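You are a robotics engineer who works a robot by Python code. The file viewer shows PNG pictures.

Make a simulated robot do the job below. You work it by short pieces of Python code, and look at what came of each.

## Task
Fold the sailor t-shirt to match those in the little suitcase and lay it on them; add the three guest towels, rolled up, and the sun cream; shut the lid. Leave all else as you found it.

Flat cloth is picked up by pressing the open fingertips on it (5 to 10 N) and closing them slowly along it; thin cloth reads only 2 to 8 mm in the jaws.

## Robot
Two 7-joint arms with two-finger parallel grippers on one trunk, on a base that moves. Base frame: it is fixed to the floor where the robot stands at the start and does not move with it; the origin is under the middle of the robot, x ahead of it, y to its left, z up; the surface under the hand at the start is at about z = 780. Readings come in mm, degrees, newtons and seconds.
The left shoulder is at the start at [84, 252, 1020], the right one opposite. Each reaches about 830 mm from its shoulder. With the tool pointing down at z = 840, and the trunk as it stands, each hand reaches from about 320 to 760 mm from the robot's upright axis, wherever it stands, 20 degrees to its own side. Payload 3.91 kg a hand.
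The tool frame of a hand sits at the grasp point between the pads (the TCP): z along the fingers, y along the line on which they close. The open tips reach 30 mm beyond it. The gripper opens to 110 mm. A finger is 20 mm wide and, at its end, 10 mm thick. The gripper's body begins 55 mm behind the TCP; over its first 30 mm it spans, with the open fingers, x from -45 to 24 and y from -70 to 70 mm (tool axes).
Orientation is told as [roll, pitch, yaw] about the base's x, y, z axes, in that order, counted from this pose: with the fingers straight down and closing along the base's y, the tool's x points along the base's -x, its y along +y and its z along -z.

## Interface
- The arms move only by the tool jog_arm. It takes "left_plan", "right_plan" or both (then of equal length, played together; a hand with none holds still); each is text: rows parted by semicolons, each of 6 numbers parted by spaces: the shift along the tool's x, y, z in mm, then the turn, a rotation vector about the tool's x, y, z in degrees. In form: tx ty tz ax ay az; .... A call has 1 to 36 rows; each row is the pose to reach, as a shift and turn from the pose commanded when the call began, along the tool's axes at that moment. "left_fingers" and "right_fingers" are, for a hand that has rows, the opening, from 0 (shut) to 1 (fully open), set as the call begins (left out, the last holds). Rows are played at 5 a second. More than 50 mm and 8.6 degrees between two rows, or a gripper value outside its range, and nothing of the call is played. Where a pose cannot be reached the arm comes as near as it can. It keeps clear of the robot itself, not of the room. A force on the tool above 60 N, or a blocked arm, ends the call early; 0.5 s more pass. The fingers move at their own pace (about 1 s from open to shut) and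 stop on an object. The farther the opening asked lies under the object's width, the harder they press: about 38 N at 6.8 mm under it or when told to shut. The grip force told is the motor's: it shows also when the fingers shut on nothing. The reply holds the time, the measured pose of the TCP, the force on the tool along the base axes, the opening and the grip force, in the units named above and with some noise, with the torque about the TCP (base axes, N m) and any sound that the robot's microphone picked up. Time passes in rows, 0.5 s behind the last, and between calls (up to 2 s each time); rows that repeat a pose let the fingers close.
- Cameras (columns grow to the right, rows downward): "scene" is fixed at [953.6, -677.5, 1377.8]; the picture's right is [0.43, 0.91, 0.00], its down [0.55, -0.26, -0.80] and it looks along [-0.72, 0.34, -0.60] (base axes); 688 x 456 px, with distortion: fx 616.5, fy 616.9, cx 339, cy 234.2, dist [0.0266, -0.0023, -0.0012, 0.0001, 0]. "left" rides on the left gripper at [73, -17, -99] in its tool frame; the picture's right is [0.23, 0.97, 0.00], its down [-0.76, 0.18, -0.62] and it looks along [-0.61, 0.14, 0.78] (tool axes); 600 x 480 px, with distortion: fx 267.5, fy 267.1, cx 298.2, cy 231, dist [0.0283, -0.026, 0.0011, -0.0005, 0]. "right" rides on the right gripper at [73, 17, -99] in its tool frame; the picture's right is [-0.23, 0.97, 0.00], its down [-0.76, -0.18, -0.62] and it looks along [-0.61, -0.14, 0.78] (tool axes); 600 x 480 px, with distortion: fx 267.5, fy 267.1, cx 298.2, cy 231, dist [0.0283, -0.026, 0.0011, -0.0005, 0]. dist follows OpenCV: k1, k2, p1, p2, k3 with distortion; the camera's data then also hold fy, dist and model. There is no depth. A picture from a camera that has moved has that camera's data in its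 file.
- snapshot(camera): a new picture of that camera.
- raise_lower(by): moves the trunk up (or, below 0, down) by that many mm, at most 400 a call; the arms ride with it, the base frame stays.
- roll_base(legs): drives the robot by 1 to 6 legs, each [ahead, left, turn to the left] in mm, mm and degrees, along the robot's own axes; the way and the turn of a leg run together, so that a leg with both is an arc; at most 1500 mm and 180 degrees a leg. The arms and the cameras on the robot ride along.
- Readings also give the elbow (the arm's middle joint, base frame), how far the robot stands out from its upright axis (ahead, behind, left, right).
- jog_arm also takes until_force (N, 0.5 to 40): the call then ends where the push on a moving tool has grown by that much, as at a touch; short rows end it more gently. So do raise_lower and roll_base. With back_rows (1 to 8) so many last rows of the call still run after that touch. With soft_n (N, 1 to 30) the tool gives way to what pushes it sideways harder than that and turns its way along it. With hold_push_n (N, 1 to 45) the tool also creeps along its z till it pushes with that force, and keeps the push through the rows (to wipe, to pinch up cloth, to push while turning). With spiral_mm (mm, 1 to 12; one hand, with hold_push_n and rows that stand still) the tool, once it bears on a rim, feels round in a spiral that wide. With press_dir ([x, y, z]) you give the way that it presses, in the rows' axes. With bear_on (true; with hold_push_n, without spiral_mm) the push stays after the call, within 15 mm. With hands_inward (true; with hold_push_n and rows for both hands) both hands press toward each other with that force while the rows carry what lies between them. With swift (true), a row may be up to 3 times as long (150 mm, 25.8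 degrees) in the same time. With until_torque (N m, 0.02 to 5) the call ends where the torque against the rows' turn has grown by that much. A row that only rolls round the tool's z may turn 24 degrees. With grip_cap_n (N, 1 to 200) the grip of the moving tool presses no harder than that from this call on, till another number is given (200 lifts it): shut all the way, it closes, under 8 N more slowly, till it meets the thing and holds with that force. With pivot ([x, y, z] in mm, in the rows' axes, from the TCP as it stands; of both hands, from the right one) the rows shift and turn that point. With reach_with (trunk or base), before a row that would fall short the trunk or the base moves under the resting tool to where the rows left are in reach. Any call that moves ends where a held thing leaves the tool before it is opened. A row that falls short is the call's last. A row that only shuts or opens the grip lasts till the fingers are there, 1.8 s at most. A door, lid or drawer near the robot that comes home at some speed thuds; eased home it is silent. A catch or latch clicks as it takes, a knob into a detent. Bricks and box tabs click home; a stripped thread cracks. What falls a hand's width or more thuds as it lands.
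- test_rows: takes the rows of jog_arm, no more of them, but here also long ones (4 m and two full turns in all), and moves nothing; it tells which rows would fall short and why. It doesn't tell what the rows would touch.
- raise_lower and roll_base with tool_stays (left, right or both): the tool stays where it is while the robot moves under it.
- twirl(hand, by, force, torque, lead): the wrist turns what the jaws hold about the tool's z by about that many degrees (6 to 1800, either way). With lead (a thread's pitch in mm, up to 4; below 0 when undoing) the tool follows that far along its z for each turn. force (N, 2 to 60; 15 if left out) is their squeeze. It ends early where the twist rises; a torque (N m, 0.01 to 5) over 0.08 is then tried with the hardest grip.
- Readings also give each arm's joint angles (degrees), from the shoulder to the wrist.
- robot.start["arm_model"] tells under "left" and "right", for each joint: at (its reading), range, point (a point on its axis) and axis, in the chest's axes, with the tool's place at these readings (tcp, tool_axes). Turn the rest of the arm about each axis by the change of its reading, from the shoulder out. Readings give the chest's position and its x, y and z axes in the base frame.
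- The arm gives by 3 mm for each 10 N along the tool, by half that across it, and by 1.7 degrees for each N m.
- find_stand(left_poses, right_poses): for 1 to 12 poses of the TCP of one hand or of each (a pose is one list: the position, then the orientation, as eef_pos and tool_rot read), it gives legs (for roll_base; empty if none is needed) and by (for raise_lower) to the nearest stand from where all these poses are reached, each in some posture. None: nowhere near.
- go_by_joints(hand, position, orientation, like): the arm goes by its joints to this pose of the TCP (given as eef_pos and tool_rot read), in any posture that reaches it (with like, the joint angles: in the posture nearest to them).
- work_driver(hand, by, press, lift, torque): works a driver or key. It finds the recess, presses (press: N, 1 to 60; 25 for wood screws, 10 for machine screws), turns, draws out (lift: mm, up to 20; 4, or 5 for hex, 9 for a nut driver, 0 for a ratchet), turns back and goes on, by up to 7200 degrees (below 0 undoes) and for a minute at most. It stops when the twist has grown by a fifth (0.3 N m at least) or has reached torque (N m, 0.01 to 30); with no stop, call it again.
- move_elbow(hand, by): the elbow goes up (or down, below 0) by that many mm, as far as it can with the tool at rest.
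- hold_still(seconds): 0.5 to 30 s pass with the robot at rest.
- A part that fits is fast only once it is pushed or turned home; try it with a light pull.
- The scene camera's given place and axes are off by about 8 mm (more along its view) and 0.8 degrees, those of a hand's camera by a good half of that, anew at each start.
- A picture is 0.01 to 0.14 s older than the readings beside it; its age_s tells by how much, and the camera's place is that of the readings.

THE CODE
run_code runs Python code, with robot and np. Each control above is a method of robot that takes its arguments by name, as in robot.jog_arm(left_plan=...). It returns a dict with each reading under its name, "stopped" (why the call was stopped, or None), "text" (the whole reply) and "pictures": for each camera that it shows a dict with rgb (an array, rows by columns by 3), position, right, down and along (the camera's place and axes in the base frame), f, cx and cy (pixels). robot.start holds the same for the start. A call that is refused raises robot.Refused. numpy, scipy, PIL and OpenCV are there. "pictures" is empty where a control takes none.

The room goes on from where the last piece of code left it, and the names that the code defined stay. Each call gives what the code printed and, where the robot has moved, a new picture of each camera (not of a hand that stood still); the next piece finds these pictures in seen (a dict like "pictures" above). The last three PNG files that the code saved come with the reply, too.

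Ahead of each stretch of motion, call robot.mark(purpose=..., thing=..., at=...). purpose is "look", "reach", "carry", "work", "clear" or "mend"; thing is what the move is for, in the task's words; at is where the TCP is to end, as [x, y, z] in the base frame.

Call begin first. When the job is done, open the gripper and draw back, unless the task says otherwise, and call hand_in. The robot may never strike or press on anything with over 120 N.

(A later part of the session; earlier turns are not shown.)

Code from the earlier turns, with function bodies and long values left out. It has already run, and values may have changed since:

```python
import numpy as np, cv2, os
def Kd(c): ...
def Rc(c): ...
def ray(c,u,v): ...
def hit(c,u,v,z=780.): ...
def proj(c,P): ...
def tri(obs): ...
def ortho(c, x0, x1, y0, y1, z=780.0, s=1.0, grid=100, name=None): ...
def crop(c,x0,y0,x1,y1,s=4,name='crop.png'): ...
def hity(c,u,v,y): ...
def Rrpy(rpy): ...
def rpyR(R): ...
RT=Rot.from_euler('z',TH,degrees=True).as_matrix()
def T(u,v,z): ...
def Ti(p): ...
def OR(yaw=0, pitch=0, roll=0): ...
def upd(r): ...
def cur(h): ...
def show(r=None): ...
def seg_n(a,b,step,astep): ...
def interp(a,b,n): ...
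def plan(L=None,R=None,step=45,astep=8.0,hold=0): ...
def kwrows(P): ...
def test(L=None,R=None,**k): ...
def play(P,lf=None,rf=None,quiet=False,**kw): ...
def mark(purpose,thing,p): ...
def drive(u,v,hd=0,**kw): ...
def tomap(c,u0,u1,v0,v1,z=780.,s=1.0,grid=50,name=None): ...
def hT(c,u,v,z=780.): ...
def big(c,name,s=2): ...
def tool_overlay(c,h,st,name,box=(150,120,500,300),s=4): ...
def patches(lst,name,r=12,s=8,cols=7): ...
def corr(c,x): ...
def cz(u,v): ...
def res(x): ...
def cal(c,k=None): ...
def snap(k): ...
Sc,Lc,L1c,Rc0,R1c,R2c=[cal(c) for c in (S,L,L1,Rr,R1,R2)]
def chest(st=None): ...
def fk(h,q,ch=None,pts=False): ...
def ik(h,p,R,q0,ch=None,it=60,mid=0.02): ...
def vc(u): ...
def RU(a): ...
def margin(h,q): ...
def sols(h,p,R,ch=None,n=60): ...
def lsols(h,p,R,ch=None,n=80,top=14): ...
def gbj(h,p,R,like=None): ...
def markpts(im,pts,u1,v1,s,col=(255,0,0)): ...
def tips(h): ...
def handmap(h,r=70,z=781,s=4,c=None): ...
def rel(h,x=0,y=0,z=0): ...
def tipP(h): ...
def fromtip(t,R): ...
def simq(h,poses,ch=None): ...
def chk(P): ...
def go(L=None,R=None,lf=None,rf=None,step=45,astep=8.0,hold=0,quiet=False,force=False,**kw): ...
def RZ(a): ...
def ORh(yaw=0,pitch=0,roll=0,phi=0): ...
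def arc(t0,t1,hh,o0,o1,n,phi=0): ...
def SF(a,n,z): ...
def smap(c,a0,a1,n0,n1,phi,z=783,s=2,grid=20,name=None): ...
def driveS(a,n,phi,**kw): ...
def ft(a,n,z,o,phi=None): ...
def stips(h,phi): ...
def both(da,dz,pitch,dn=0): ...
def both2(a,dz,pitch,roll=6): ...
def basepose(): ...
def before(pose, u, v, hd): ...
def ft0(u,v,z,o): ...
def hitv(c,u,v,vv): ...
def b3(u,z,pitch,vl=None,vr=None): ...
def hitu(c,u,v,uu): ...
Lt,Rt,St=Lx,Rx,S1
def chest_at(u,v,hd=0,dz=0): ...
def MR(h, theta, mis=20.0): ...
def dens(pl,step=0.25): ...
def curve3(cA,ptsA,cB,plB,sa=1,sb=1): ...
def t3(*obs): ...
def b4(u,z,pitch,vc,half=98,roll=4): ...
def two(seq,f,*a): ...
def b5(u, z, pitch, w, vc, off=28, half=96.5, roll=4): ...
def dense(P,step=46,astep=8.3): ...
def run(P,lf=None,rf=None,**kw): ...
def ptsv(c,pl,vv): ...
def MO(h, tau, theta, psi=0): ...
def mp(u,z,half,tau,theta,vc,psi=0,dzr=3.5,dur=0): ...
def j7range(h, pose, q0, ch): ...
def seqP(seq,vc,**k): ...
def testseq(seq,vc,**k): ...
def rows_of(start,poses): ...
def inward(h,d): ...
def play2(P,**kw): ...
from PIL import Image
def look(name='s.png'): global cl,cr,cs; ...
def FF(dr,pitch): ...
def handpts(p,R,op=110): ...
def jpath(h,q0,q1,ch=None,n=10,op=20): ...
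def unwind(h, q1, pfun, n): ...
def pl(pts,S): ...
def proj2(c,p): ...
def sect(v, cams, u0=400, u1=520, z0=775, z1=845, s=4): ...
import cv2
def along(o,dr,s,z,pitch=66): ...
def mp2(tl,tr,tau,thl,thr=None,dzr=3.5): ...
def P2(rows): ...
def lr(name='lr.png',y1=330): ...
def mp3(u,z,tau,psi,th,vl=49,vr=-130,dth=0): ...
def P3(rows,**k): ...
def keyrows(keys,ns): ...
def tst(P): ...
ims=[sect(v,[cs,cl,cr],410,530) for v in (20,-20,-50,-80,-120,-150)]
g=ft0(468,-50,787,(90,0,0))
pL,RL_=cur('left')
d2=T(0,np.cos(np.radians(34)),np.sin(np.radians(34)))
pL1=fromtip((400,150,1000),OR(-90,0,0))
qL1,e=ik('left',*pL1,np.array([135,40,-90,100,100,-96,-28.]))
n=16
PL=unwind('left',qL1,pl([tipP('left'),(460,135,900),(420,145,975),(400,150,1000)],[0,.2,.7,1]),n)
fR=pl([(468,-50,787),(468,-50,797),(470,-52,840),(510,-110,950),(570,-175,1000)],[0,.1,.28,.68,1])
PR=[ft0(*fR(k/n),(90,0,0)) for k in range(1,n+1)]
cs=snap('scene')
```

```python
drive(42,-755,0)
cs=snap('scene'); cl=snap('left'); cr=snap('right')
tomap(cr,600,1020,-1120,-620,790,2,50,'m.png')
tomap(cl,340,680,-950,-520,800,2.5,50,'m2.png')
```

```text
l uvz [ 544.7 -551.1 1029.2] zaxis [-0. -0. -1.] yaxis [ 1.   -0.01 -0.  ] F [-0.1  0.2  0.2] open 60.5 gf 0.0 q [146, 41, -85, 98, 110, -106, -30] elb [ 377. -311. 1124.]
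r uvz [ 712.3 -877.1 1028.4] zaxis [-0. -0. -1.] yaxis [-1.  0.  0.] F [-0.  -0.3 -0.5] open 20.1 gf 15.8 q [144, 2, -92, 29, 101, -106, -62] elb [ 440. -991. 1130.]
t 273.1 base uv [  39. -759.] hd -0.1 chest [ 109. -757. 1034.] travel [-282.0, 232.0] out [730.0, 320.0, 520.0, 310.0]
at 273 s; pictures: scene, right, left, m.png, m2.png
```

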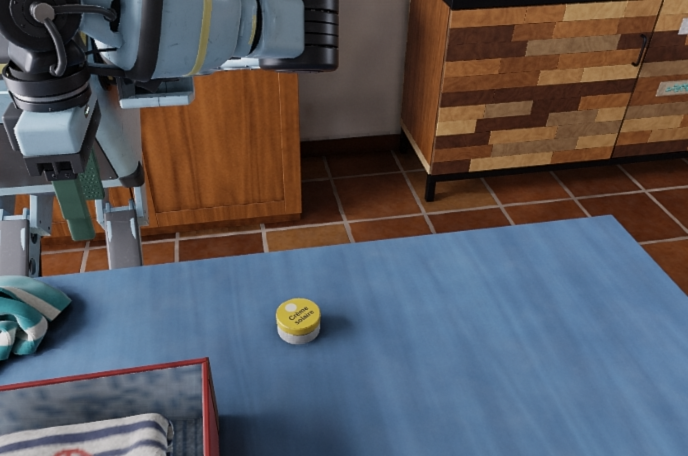

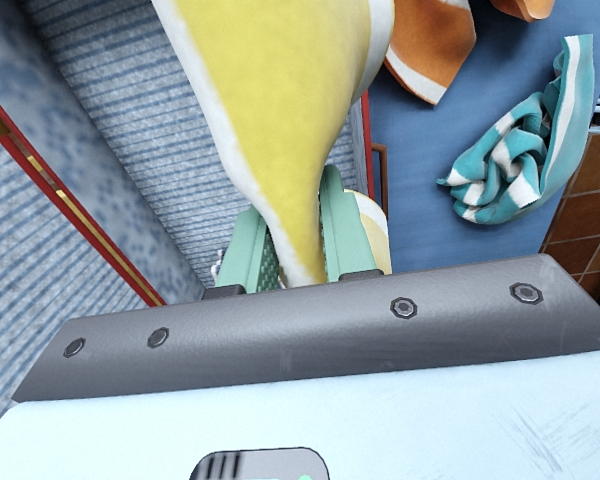

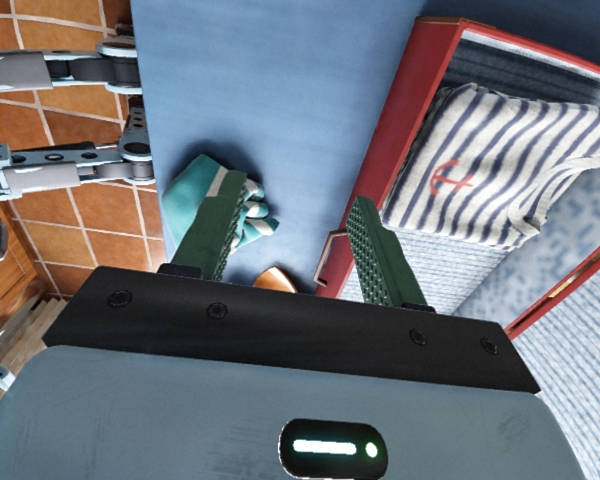

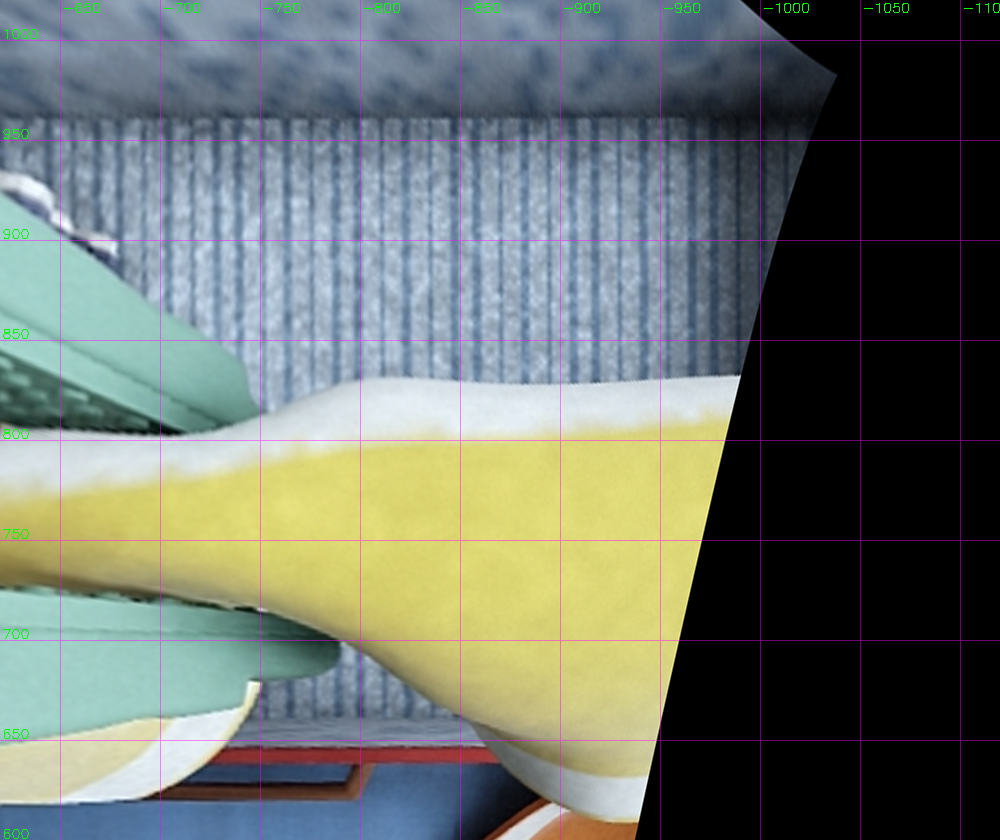

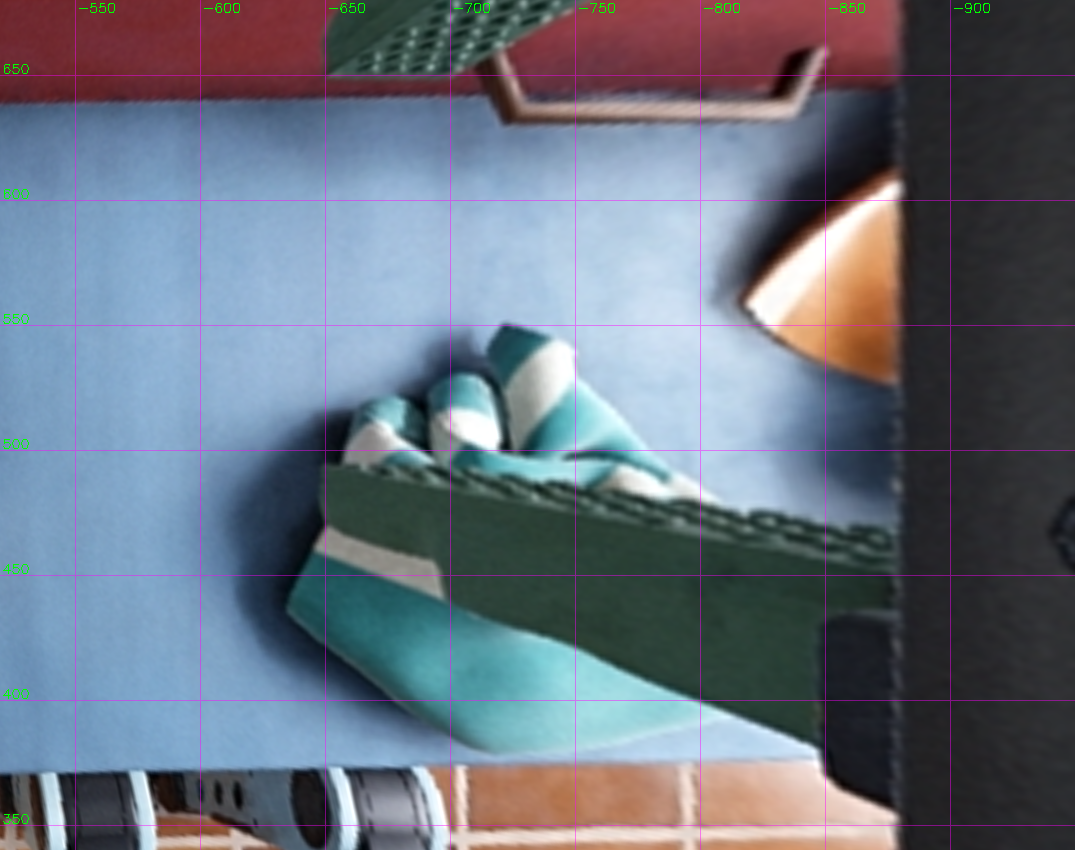

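```python
cT_r1=cr; cT_l1=cl
W=[ft0(*p,(90,0,0)) for p in [(724,-872,960),(735,-868,912),(740,-866,866),(738,-866,830),(727,-866,813),(714,-866,808),(705,-866,806)]]
r=run({'right':W})
cs=snap('scene'); cl=snap('left'); cr=snap('right')
```

```text
| right joints allow a turn about the tool's z of: [220.0, -120.0]
l uvz [ 544.8 -551.9 1029.4] zaxis [-0. -0. -1.] yaxis [ 1.   -0.01 -0.  ] F [-0.1 -0.   0. ] open 60.5 gf 0.1 q [146, 41, -85, 98, 110, -106, -30] elb [ 377. -311. 1124.]
r uvz [ 705.3 -866.6  836.1] zaxis [ 0.  0. -1.] yaxis [-1.  0. -0.] F [-0.2  0.3  0.1] open 20.1 gf 15.4 q [128, 12, -96, 54, 96, -87, -48] elb [  456. -1049.  1037.]
t 275.8 base uv [  39. -759.] hd -0.1 chest [ 108. -758. 1034.] travel [-282.0, 232.0] out [720.0, 320.0, 520.0, 360.0]
at 276 s; pictures: scene, right
```

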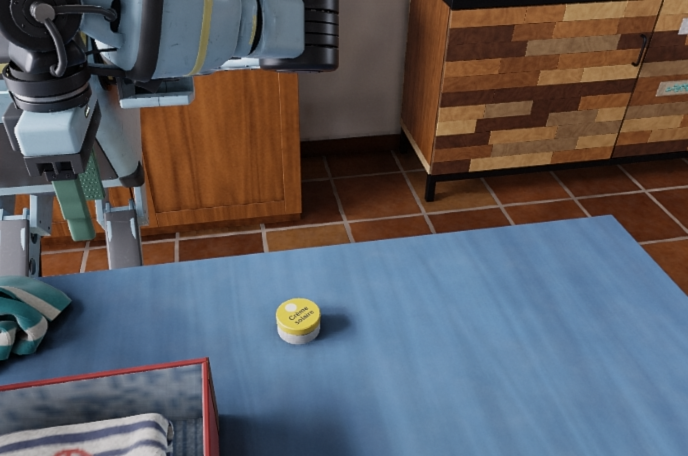

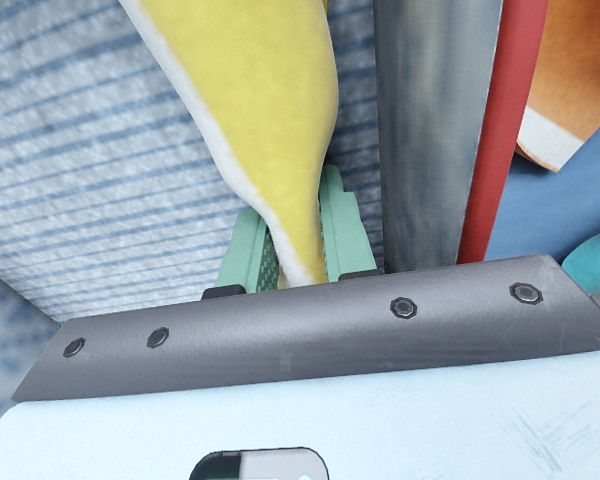

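```python
W=[ft0(*p,(90,0,0)) for p in [(706,-866,806),(707,-866,806),(708,-866,812),(708,-866,832),(708,-866,868),(700,-866,912),(680,-866,945)]]
mark('clear','yellow guest towel',W[-1][0])
r=play2({'right':W},rf=0.53)
cs=snap('scene'); cl=snap('left'); cr=snap('right')
cT_r2=cr
tomap(cr,600,1000,-1080,-620,800,2,50,'m.png')
crop(cT_r1,420,20,600,240,5,'t1.png')
```

```text
| right joints allow a turn about the tool's z of: [220.0, -120.0]
l uvz [ 544.9 -551.9 1029.4] zaxis [-0. -0. -1.] yaxis [ 1.   -0.01 -0.  ] F [ 0.1 -0.6 -0.4] open 60.5 gf 0.1 q [146, 41, -85, 98, 110, -106, -30] elb [ 377. -311. 1124.]
r uvz [ 679.5 -865.2  975.6] zaxis [-0. -0. -1.] yaxis [-1.  0.  0.] F [ 0.  -0.1 -0.4] open 58.1 gf 0.0 q [140, 13, -92, 57, 102, -99, -46] elb [  443. -1055.  1110.]
t 278.1 base uv [  39. -759.] hd -0.1 chest [ 108. -758. 1034.] travel [-282.0, 232.0] out [690.0, 320.0, 520.0, 360.0]
at 278 s; pictures: scene, right, m.png, t1.png
```

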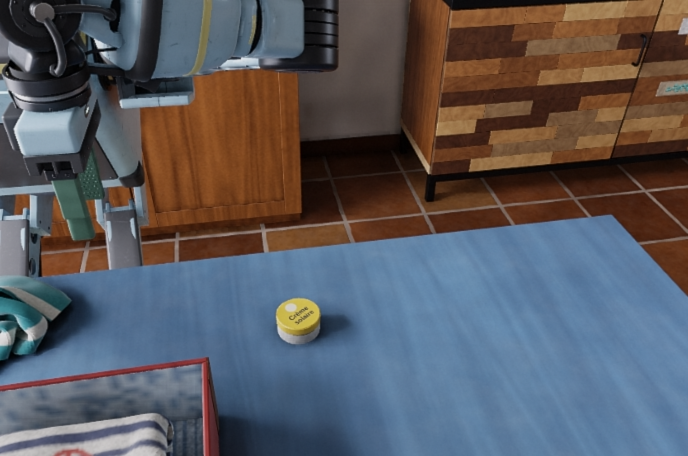

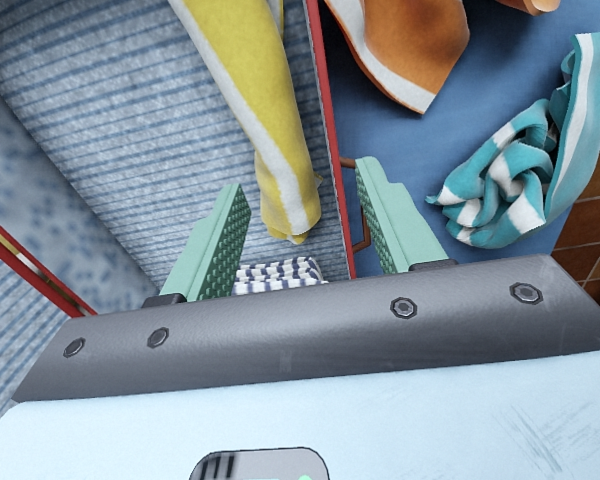

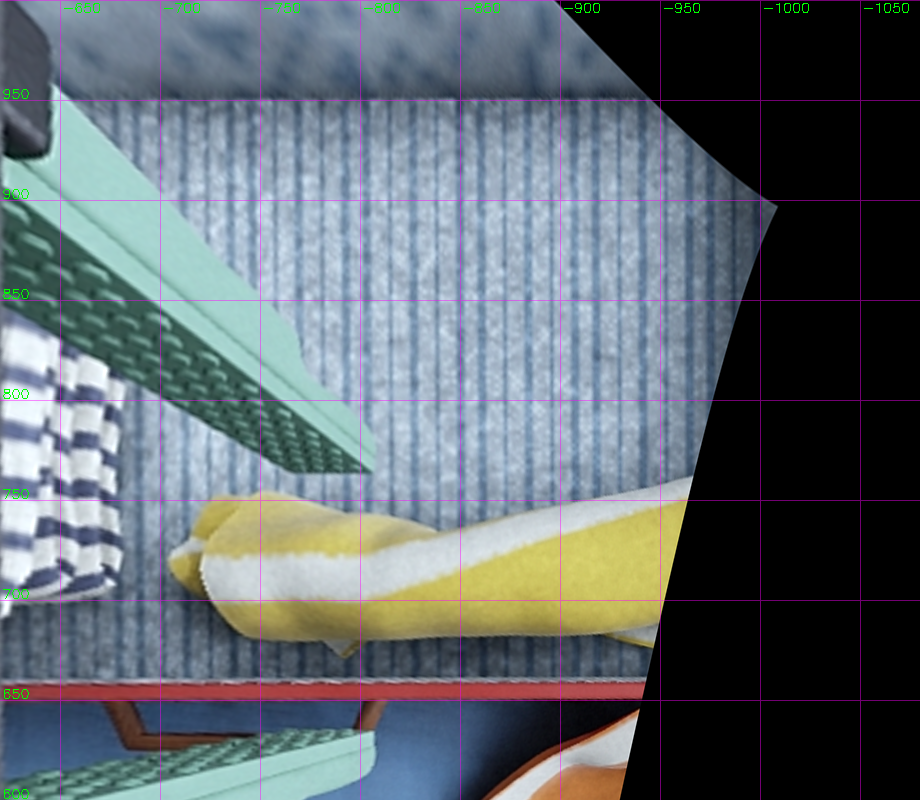

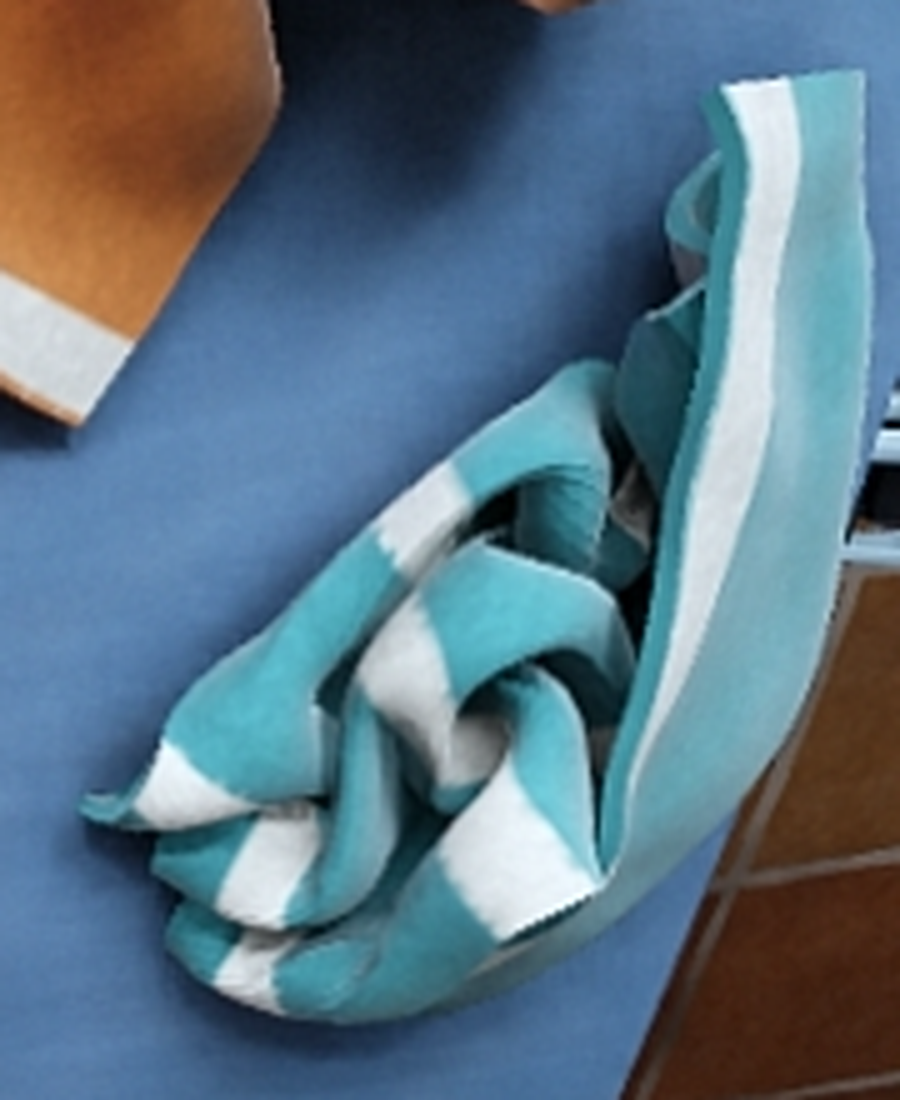

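```python
for k,c in (('Lt',Lt),('Rt',Rt),('r1',cT_r1),('r2',cT_r2),('l1',cT_l1),('s',cs)):
    print(k,Ti(c['position']).round(),np.round(proj2(c,(470,-760,810))))
def around(c,p,half,s):
    x,y=proj2(c,p); d=np.linalg.norm(T(*p)-np.array(c['position'])); h=int(half*c['f']/d)
    x0=int(max(0,x-h)); y0=int(max(0,y-h)); x1=int(min(c['rgb'].shape[1],x+h)); y1=int(min(c['rgb'].shape[0],y+h))
    k=s/(2*h); im=Image.new('RGB',(s,s)); im.paste(Image.fromarray(c['rgb'][y0:y1,x0:x1]).resize((int((x1-x0)*k),int((y1-y0)*k)),Image.LANCZOS),(0,0))
    print('crop origin',x0,y0,'scale',round(k,3)); return im
ims=[around(c,(470,-760,810),170,700) for c in (Lt,Rt,cT_r2,cs)]
Image.fromarray(np.hstack([np.array(i) for i in ims[:2]])).save('a.png')
Image.fromarray(np.hstack([np.array(i) for i in ims[2:]])).save('b.png')
```

```text
Lt [ 642. -422. 1074.] [ 95. 257.]
Rt [ 646. -727. 1073.] [ 777. -298.]
r1 [ 697. -944. 1122.] [518. 156.]
r2 [ 664. -931. 1069.] [519. 172.]
l1 [ 529. -477. 1130.] [223. 237.]
s [1106. -393. 1384.] [-32. 317.]
crop origin 0 159 scale 3.571
Traceback (most recent call last):
  File "code122", line 8, in <module>
    ims=[around(c,(470,-760,810),170,700) for c in (Lt,Rt,cT_r2,cs)]
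         ~~~~~~^^^^^^^^^^^^^^^^^^^^^^^^^^
  File "code122", line 6, in around
    k=s/(2*h); im=Image.new('RGB',(s,s)); im.paste(Image.fromarray(c['rgb'][y0:y1,x0:x1]).resize((int((x1-x0)*k),int((y1-y0)*k)),Image.LANCZOS),(0,0))
                                                   ~~~~~~~~~~~~~~~~~~~~~~~~~~~~~~~~~~~~~~~~~~~~~^^^^^^^^^^^^^^^^^^^^^^^^^^^^^^^^^^^^^^^^^^^^^^^
ValueError: height and width must be > 0
at 278 s; pictures: none, as the robot has not moved
```

```python
ims=[around(c,(470,-760,810),160,700) for c in (Lt,cT_l1,cT_r2,cs)]
Image.fromarray(np.hstack([np.array(i) for i in ims[:2]])).save('a.png')
Image.fromarray(np.hstack([np.array(i) for i in ims[2:]])).save('b.png')
cands=[(k,v) for k,v in globals().items() if isinstance(v,dict) and 'rgb' in v and 'position' in v]
for k,c in cands:
    d=T(470,-760,810)-np.array(c['position'])
    if d@np.array(c['along'])>0:
        x,y=proj2(c,(470,-760,810))
        if 0<x<600 and 0<y<300: print(k,Ti(c['position']).round(),round(x),round(y))
```

```text
crop origin 2 165 scale 3.804
crop origin 124 137 scale 3.535
crop origin 403 56 scale 3.017
crop origin 0 211 scale 3.333
Rr [ 340. -625. 1028.] 150 188
R1 [ 260. -795. 1027.] 375 246
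Rc0 [ 346. -625. 1023.] 147 182
R1c [ 266. -797. 1023.] 378 246
Lt [ 642. -422. 1074.] 95 257
cl [ 529. -476. 1130.] 223 237
cr [ 664. -931. 1069.] 519 172
cT_r1 [ 697. -944. 1122.] 518 156
cT_l1 [ 529. -477. 1130.] 223 237
cT_r2 [ 664. -931. 1069.] 519 172
at 278 s; pictures: a.png, b.png
```

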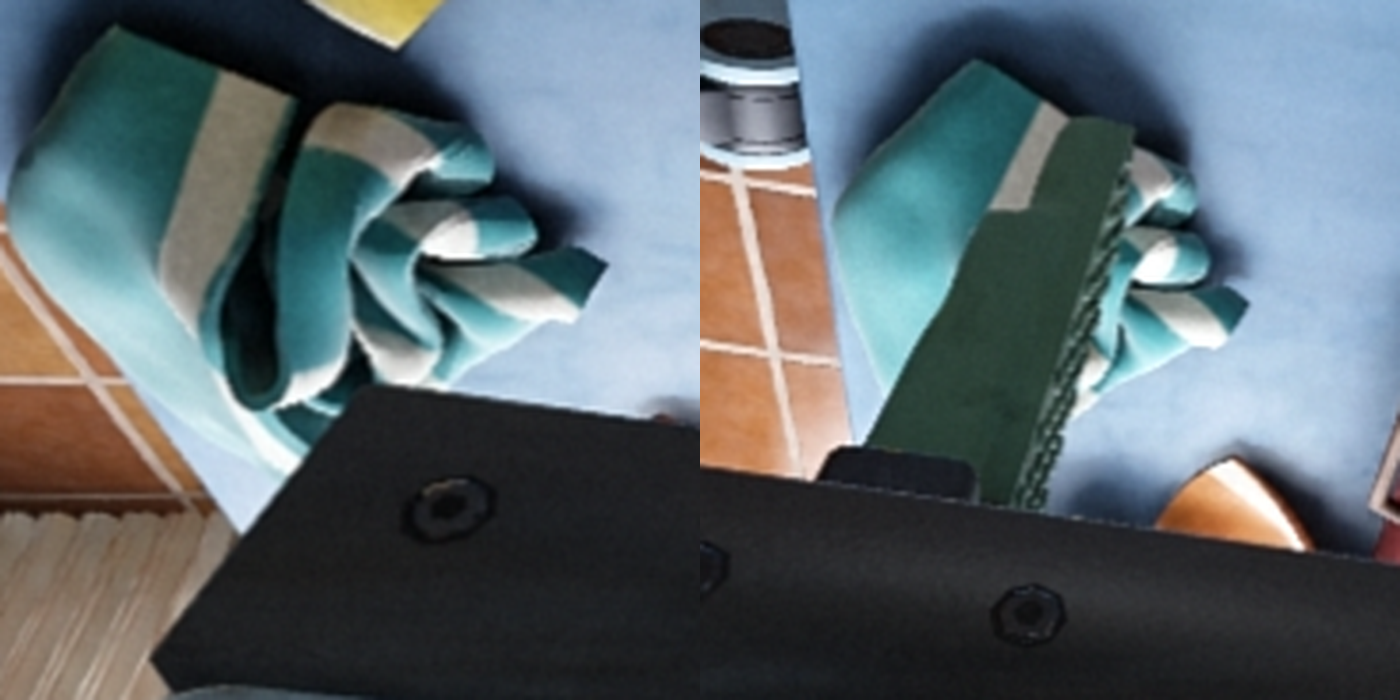

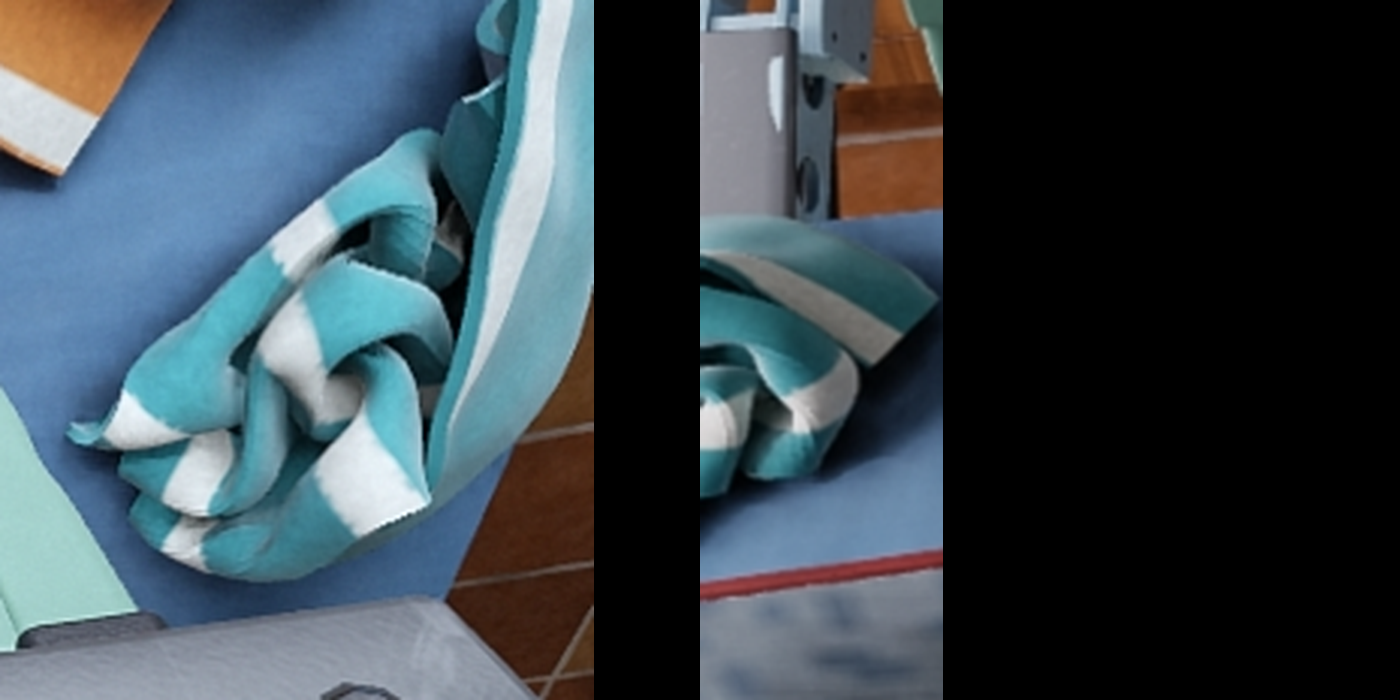

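```python
ims=[around(c,(460,-770,810),170,700) for c in (Rc0,R1c)]
Image.fromarray(np.hstack([np.array(i) for i in ims])).save('a.png')
```

```text
crop origin 0 10 scale 2.174
crop origin 211 83 scale 2.229
at 278 s; pictures: a.png
```

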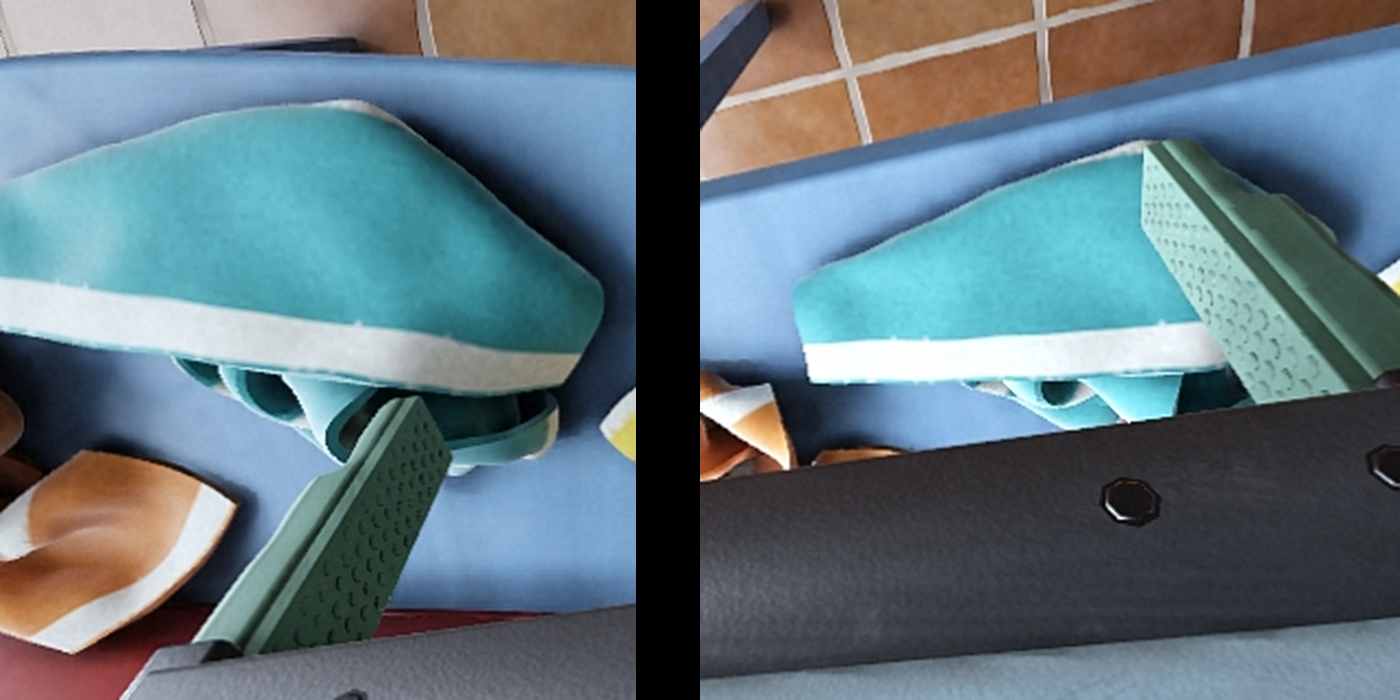

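```python
A=lambda x,y:(Rc0,x/2.174,y/2.174+10); B=lambda x,y:(R1c,(x-700)/2.229+211,y/2.229+83)
Lq=lambda x,y:(Lt,x/3.804+2,y/3.804+165); L1=lambda x,y:(cT_l1,(x-700)/3.535+124,y/3.535+137)
S=lambda x,y:(cs,(x-700)/3.333,y/3.333+211); r1=lambda x,y:(cT_r1,x/5+420,y/5+20)
print('L corner',t3(A(563,386),Lq(298,98),S(868,367)))
print('L stripe',t3(A(581,353),Lq(220,70),S(902,333),L1(1043,100)))
print('L fold',t3(A(603,295),Lq(115,25),S(938,298),L1(976,58)))
print('R corner',t3(B(812,381),r1(722,86)))
print('R stripe',t3(B(805,343),r1(790,77)))
print('R fold',t3(B(795,295),r1(862,70)))
crop(cT_r2,530,15,600,125,8,'a.png')
print(curve3(cT_r1,[(567,50),(564,80),(560,110),(555,135),(550,160),(545,180)],R1c,[(261,254),(300,254),(340,253),(380,251),(420,249),(445,247)]))
crop(R1c,215,170,380,290,6,'b.png')
crop(Rc0,170,110,295,240,7,'c.png')
```

```text
L corner (array([ 477.9, -660.1,  794. ]), 1.7)
L stripe (array([ 460.4, -650.6,  794.2]), 2.7)
L fold (array([ 435.6, -641.5,  789.4]), 2.8)
R corner (array([ 455.1, -882.7,  811.9]), 2.8)
R stripe (array([ 436.1, -881. ,  805.4]), 2.6)
R fold (array([ 413.5, -879.3,  797.5]), 2.7)
[[ 4.537e+02 -8.694e+02  8.160e+02  1.000e-01]
 [ 4.535e+02 -8.432e+02  8.219e+02  1.000e-01]
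 [ 4.529e+02 -8.152e+02  8.274e+02  0.000e+00]
 [ 4.530e+02 -7.900e+02  8.313e+02  1.000e-01]
 [ 4.526e+02 -7.625e+02  8.354e+02  0.000e+00]
 [ 4.528e+02 -7.387e+02  8.385e+02  1.000e-01]]
at 278 s; pictures: a.png, b.png, c.png
```

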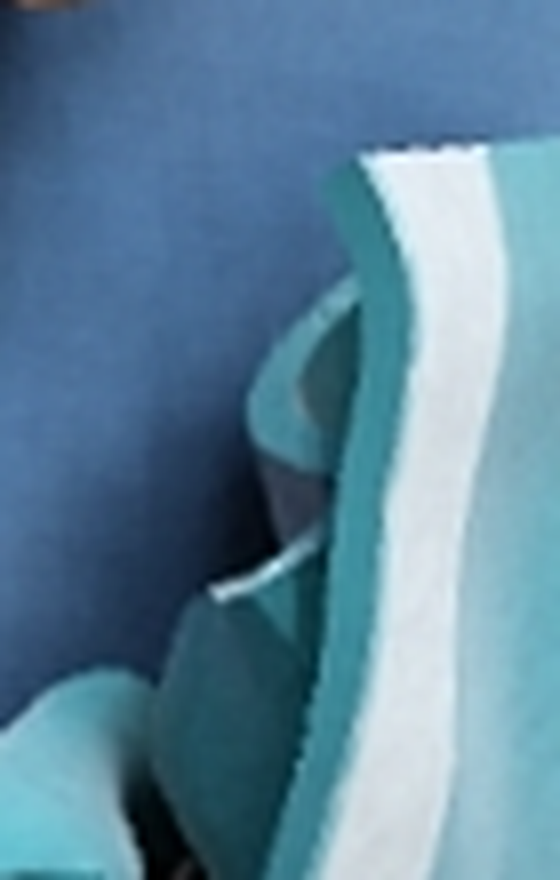

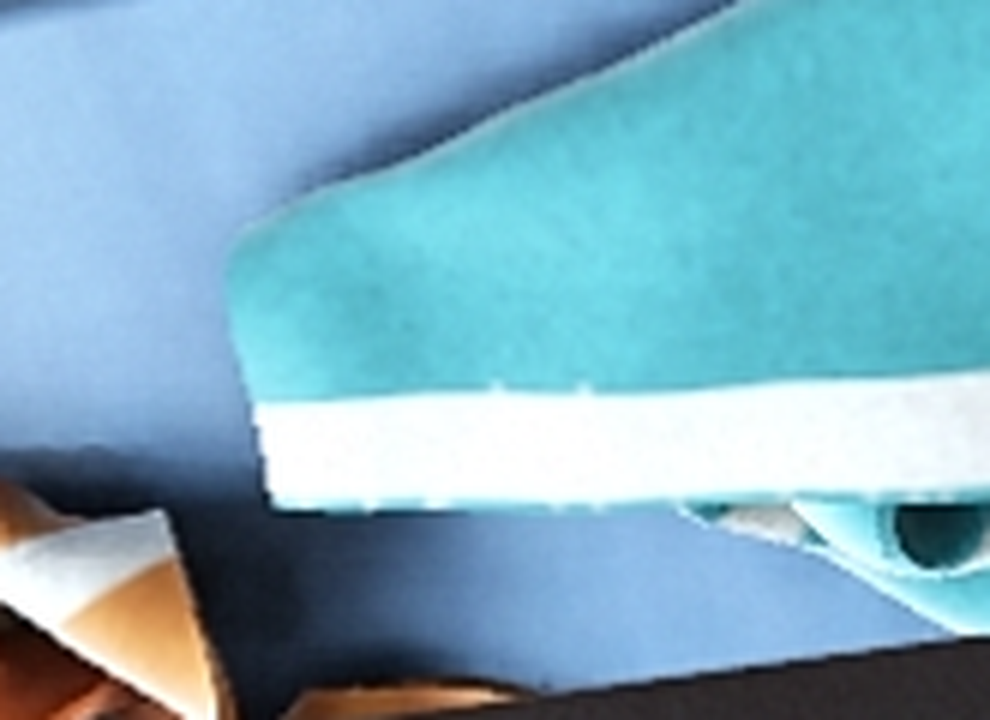

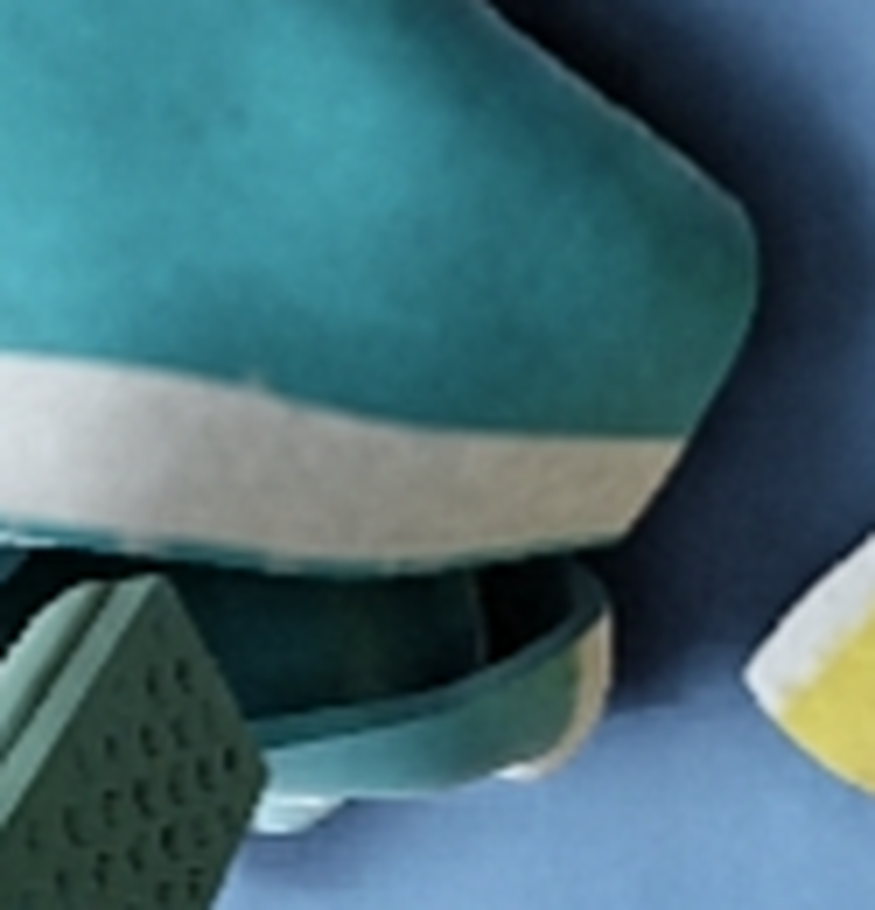

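```python
for bu in (39,-40):
  ch=chest_at(bu,-759,0)
  for h,t,tau,th,psi in [('left',(455,-672,808),42,360,-10),('right',(437,-858,815),32,372,0)]:
    print('base',bu,h); lsols(h,*fromtip(t,MO(h,tau,th,psi)),ch,n=50)
tomap(Rc0,380,520,-760,-600,800,6,20,'a.png')
print(curve3(Lt,[(np.array(p)/3.804+(2,165)) for p in [(285,125),(262,180),(235,240),(210,290)]],Rc0,[(259,187.5),(245,190),(225,191),(205,189),(180,185),(150,181),(120,177)]))
print(curve3(Lt,[(np.array(p)/3.804+(2,165)) for p in [(210,100),(190,160),(170,220),(160,280)]],Rc0,[(267,172),(245,172),(228,171),(205,165),(180,161),(150,158),(120,155)]))
```

```text
base 39 left
   [  58   17  -12  122   80 -110   49] m 5 elb [ 282. -416.  741.]
   [ 63  31 -23 122  88 -94  50] m 20 elb [ 290. -346.  779.]
   [ 71  42 -37 122  94 -80  50] m 22 elb [ 301. -296.  830.]
   [ 96  55 -68 122 106 -59  46] m 22 elb [ 320. -251.  928.]
   [113  57 -89 122 114 -49  42] m 22 elb [ 330. -245.  981.]
   [ 131   55 -111  122  125  -39   34] m 22 elb [ 340. -250. 1036.]
   [  61   27  -19  122  -95   99 -130] m 15 elb [ 288. -367.  765.]
   [  74   45  -41  122  -84   77 -130] m 22 elb [ 304. -286.  845.]
   [ 118   57  -95  122  -63   46 -140] m 22 elb [ 333. -245.  997.]
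   [ 139   53 -120  122  -48   35 -152] m 19 elb [ 345. -257. 1063.]
   [ 149   48 -133  122  -34   29 -164] m 8 elb [ 352. -274. 1102.]
   [-32 131  49 122 144 -30  18] m 16 elb [ 351. -270. 1096.]
   [-25 136  39 122 160 -27   4] m 4 elb [ 357. -289. 1129.]
   [ -33  131   49  122  -37   30 -161] m 10 elb [ 350. -270. 1095.]
   [-20 142  31 122  -2  25 168] m 4 elb [ 362. -312. 1158.]
base 39 right
   [ 70  59 -45 130 102 -53  37] m 14 elb [  251. -1286.   882.]
   [  47   16   -2  130  -99  104 -142] m 11 elb [  223. -1099.   716.]
   [  53   41  -20  130  -88   76 -140] m 14 elb [  230. -1222.   787.]
   [  61   53  -33  130  -82   62 -141] m 14 elb [  242. -1267.   843.]
   [ 102   66  -83  130  -66   37 -150] m 14 elb [  273. -1304.   965.]
   [ 120   66 -103  130  -58   30 -157] m 14 elb [  284. -1303.  1003.]
   [ 136   63 -122  130  -45   24 -168] m 4 elb [  296. -1296.  1041.]
   [ 151   57 -140  130  -18   19  168] m 4 elb [  312. -1279.  1089.]
   [-62 114  79 130 121 -31  24] m 4 elb [  283. -1303.   999.]
   [-40 118  53 130 141 -23   8] m 14 elb [  299. -1293.  1053.]
   [ -14  143   16  130 -130  -26  -75] m 4 elb [  346. -1205.  1179.]
   [ -61  114   78  130  -58   31 -156] m 5 elb [  283. -1303.  1001.]
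   [-29 123  40 130 -18  19 168] m 4 elb [  312. -1279.  1089.]
   [-23 128  31 130   4  18 147] m 14 elb [  322. -1263.  1117.]
   [-20 132  26 130  21  19 131] m 14 elb [  329. -1248.  1137.]
   [-14 143  16 130  50  26 105] m 4 elb [  346. -1204.  1179.]
base -40 left
   [  68   13  -12  104   76 -111   39] m 4 elb [ 250. -438.  766.]
   [ 83  39 -45 104  99 -80  41] m 35 elb [ 266. -314.  859.]
   [106  48 -77 104 116 -60  34] m 39 elb [ 281. -278.  952.]
   [ 140   44 -122  104  148  -41   13] m 15 elb [ 299. -294. 1074.]
   [  68   15  -14  104 -103  109 -140] m 6 elb [ 251. -428.  770.]
   [  74   29  -29  104  -91   93 -138] m 21 elb [ 258. -360.  808.]
   [ 140   44 -123  104  -31   41 -168] m 4 elb [ 300. -295. 1077.]
   [-60 131  85 104 126 -52  29] m 5 elb [ 288. -276. 1000.]
   [ -40  136   57  104  -31   41 -168] m 4 elb [ 300. -295. 1077.]
base -40 right
   [  58    7    1  113   74 -111   30] m 4 elb [  203. -1050.   730.]
   [ 59  21 -10 113  83 -96  33] m 19 elb [  201. -1125.   750.]
   [ 67  41 -30 113  97 -73  33] m 30 elb [  208. -1218.   817.]
   [ 78  50 -47 113 106 -61  31] m 30 elb [  218. -1253.   870.]
   [ 91  56 -64 113 114 -51  27] m 30 elb [  227. -1270.   916.]
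   [ 141   53 -127  113  160  -29   -8] m 4 elb [  262. -1261.  1066.]
   [  58   11   -2  113 -103  106 -148] m 8 elb [  202. -1075.   734.]
   [ 113   58  -92  113  -52   40 -163] m 9 elb [  241. -1278.   981.]
   [ 143   52 -130  113  -16   29  168] m 4 elb [  264. -1257.  1074.]
   [-62 122  82 113 132 -38  14] m 4 elb [  244. -1277.   995.]
   [-40 127  53 113 159 -29  -8] m 4 elb [  262. -1261.  1065.]
   [ -22  143   26  113 -150  -31  -51] m 4 elb [  287. -1202.  1151.]
   [-37 128  50 113 -16  29 168] m 4 elb [  264. -1257.  1074.]
   [-23 141  27 113  26  30 132] m 5 elb [  285. -1208.  1145.]
[[ 4.755e+02 -6.627e+02  8.010e+02  1.000e-01]
 [ 4.712e+02 -6.739e+02  8.138e+02  1.000e-01]
 [ 4.652e+02 -6.872e+02  8.265e+02  0.000e+00]
 [ 4.586e+02 -6.997e+02  8.358e+02  0.000e+00]]
[[ 4.587e+02 -6.554e+02  8.009e+02  1.000e-01]
 [ 4.539e+02 -6.692e+02  8.123e+02  1.000e-01]
 [ 4.480e+02 -6.845e+02  8.225e+02  1.000e-01]
 [ 4.408e+02 -7.052e+02  8.280e+02  0.000e+00]]
at 278 s; pictures: a.png
```

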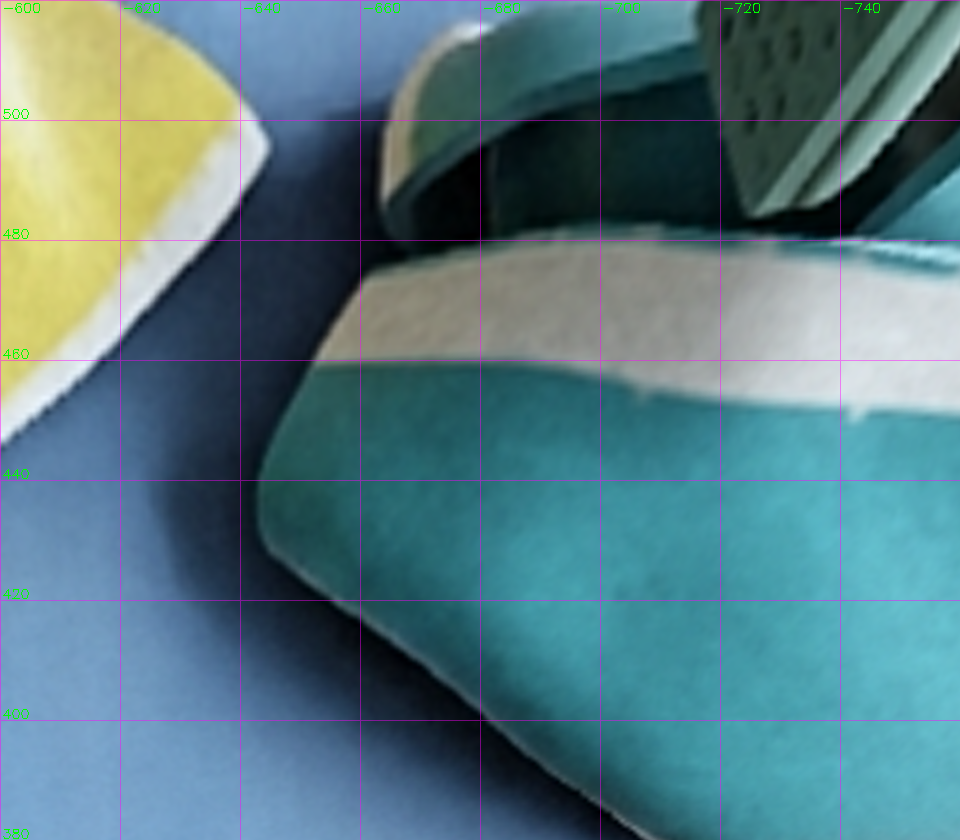

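```python
def XZ(x,z):
    x=np.array(x,float); x/=np.linalg.norm(x); z=np.array(z,float); z=z-(z@x)*x; z/=np.linalg.norm(z)
    return RT@np.column_stack([x,np.cross(z,x),z])
RLg=XZ((0.37,0.85,-0.38),(-0.55,0,-0.83)); RRg=XZ((0,-0.97,-0.22),(-0.55,0,-0.83))
tLg=np.array((449.,-682,821)); tRg=np.array((437.,-853,814))
gl=fromtip(tLg,RLg); gr=fromtip(tRg,RRg)
pre=lambda g,d:(g[0]-g[1][:,2]*d,g[1])
PP=plan([pre(gl,55)],[(cur('right')[0]+T(-60,0,0),None),pre(gr,55)][1:])
print(len(PP['left']),tst(PP))
for h,g in (('left',gl),('right',gr)):
    print(h,Ti(g[1][:,2]).round(2),Ti(g[1][:,1]).round(2),simq(h,PP[h]+[g])[-1]); print(handpts(*g,40).round().astype(int).tolist())
```

```text
6 every row is in reach
left [-0.6 -0.1 -0.8] [ 0.71 -0.52 -0.47] ([120, 26, -88, 94, 123, -98, -49], np.float64(0.0), [438.0, -387.0, 999.0], [580.0, -661.0, 996.0])
[[433, -676, 939], [451, -673, 963], [533, -748, 873], [551, -746, 897], [459, -617, 913], [477, -614, 936], [558, -690, 847], [576, -687, 870], [424, -675, 839], [467, -706, 811], [431, -658, 831], [474, -689, 803], [559, -593, 890], [574, -623, 882], [532, -592, 910]]
right [-0.56  0.18 -0.81] [-0.83 -0.12  0.55] ([120, 33, -90, 101, 122, -91, -26], np.float64(0.0), [418.0, -1167.0, 1000.0], [561.0, -893.0, 991.0])
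[[543, -816, 854], [560, -821, 878], [427, -833, 931], [444, -839, 955], [543, -883, 839], [560, -889, 863], [427, -901, 916], [444, -906, 940], [462, -840, 800], [412, -847, 833], [462, -859, 795], [412, -866, 828], [510, -964, 898], [485, -952, 918], [534, -944, 885]]
at 278 s; pictures: scene
```

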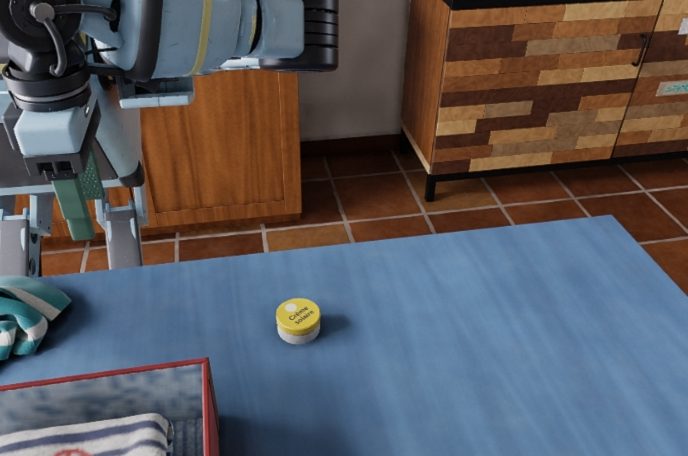

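```python
mark('reach','teal guest towel',(gl[0]+gr[0])/2)
r=go(L=[pre(gl,75),pre(gl,38)],R=[pre(gr,75),pre(gr,38)],lf=0.37,rf=0.37,step=40)
cs=snap('scene'); cl=snap('left'); cr=snap('right')
def dots(c,pts,col=(255,0,0)):
    im=np.ascontiguousarray(c['rgb']).copy(); return im
def ov(c,segs,box,s):
    x0,y0,x1,y1=box; im=np.ascontiguousarray(np.array(Image.fromarray(c['rgb'][y0:y1,x0:x1]).resize((int((x1-x0)*s),int((y1-y0)*s)),Image.LANCZOS)))
    for pts,col in segs:
        q=[((proj2(c,p)[0]-x0+.5)*s,(proj2(c,p)[1]-y0+.5)*s) for p in pts]
        if len(q)==1: cv2.circle(im,tuple(map(int,q[0])),4,col,-1)
        else: cv2.polylines(im,[np.array(q,np.int32)],False,col,1,cv2.LINE_AA)
    return im
def padrect(g,op,sg):
    p,R=g; return [Ti(p+R@np.array([x,sg*op/2,z])) for x,z in [(-10,5),(-10,30),(10,30),(10,5),(-10,5)]]
eL=[(477.9,-660.1,794),(475.5,-662.7,801),(471.2,-673.9,813.8),(465.2,-687.2,826.5),(458.6,-699.7,835.8)]
eR=[(455.1,-882.7,811.9),(453.7,-869.4,816),(453.5,-843.2,821.9),(452.9,-815.2,827.4)]
a=ov(cl,[(eL,(255,0,0)),(padrect(gl,40,1),(255,255,0)),(padrect(gl,40,-1),(255,255,0))],(160,40,460,300),2.4)
b=ov(cr,[(eR,(255,0,0)),(padrect(gr,40,1),(255,255,0)),(padrect(gr,40,-1),(255,255,0))],(160,40,460,300),2.4)
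Image.fromarray(np.hstack([a,b])).save('a.png')
```

```text
| left joints allow a turn about the tool's z of: [120.0, -250.0]
  | right joints allow a turn about the tool's z of: [230.0, -150.0]
l uvz [ 489.4 -675.8  874.7] zaxis [-0.6  -0.1  -0.79] yaxis [ 0.71 -0.52 -0.47] F [-0.4  0.2  0.5] open 40.5 gf 0.1 q [122, 25, -87, 89, 124, -102, -51] elb [ 441. -395. 1013.]
r uvz [ 474.9 -866.2  869. ] zaxis [-0.56  0.18 -0.81] yaxis [-0.83 -0.13  0.55] F [-0.1  0.3  0.1] open 41.1 gf 0.1 q [123, 32, -88, 97, 125, -96, -28] elb [  420. -1163.  1015.]
t 280.0 base uv [  39. -759.] hd -0.1 chest [ 108. -758. 1034.] travel [-282.0, 232.0] out [620.0, 320.0, 430.0, 470.0]
at 280 s; pictures: scene, right, left, a.png
```

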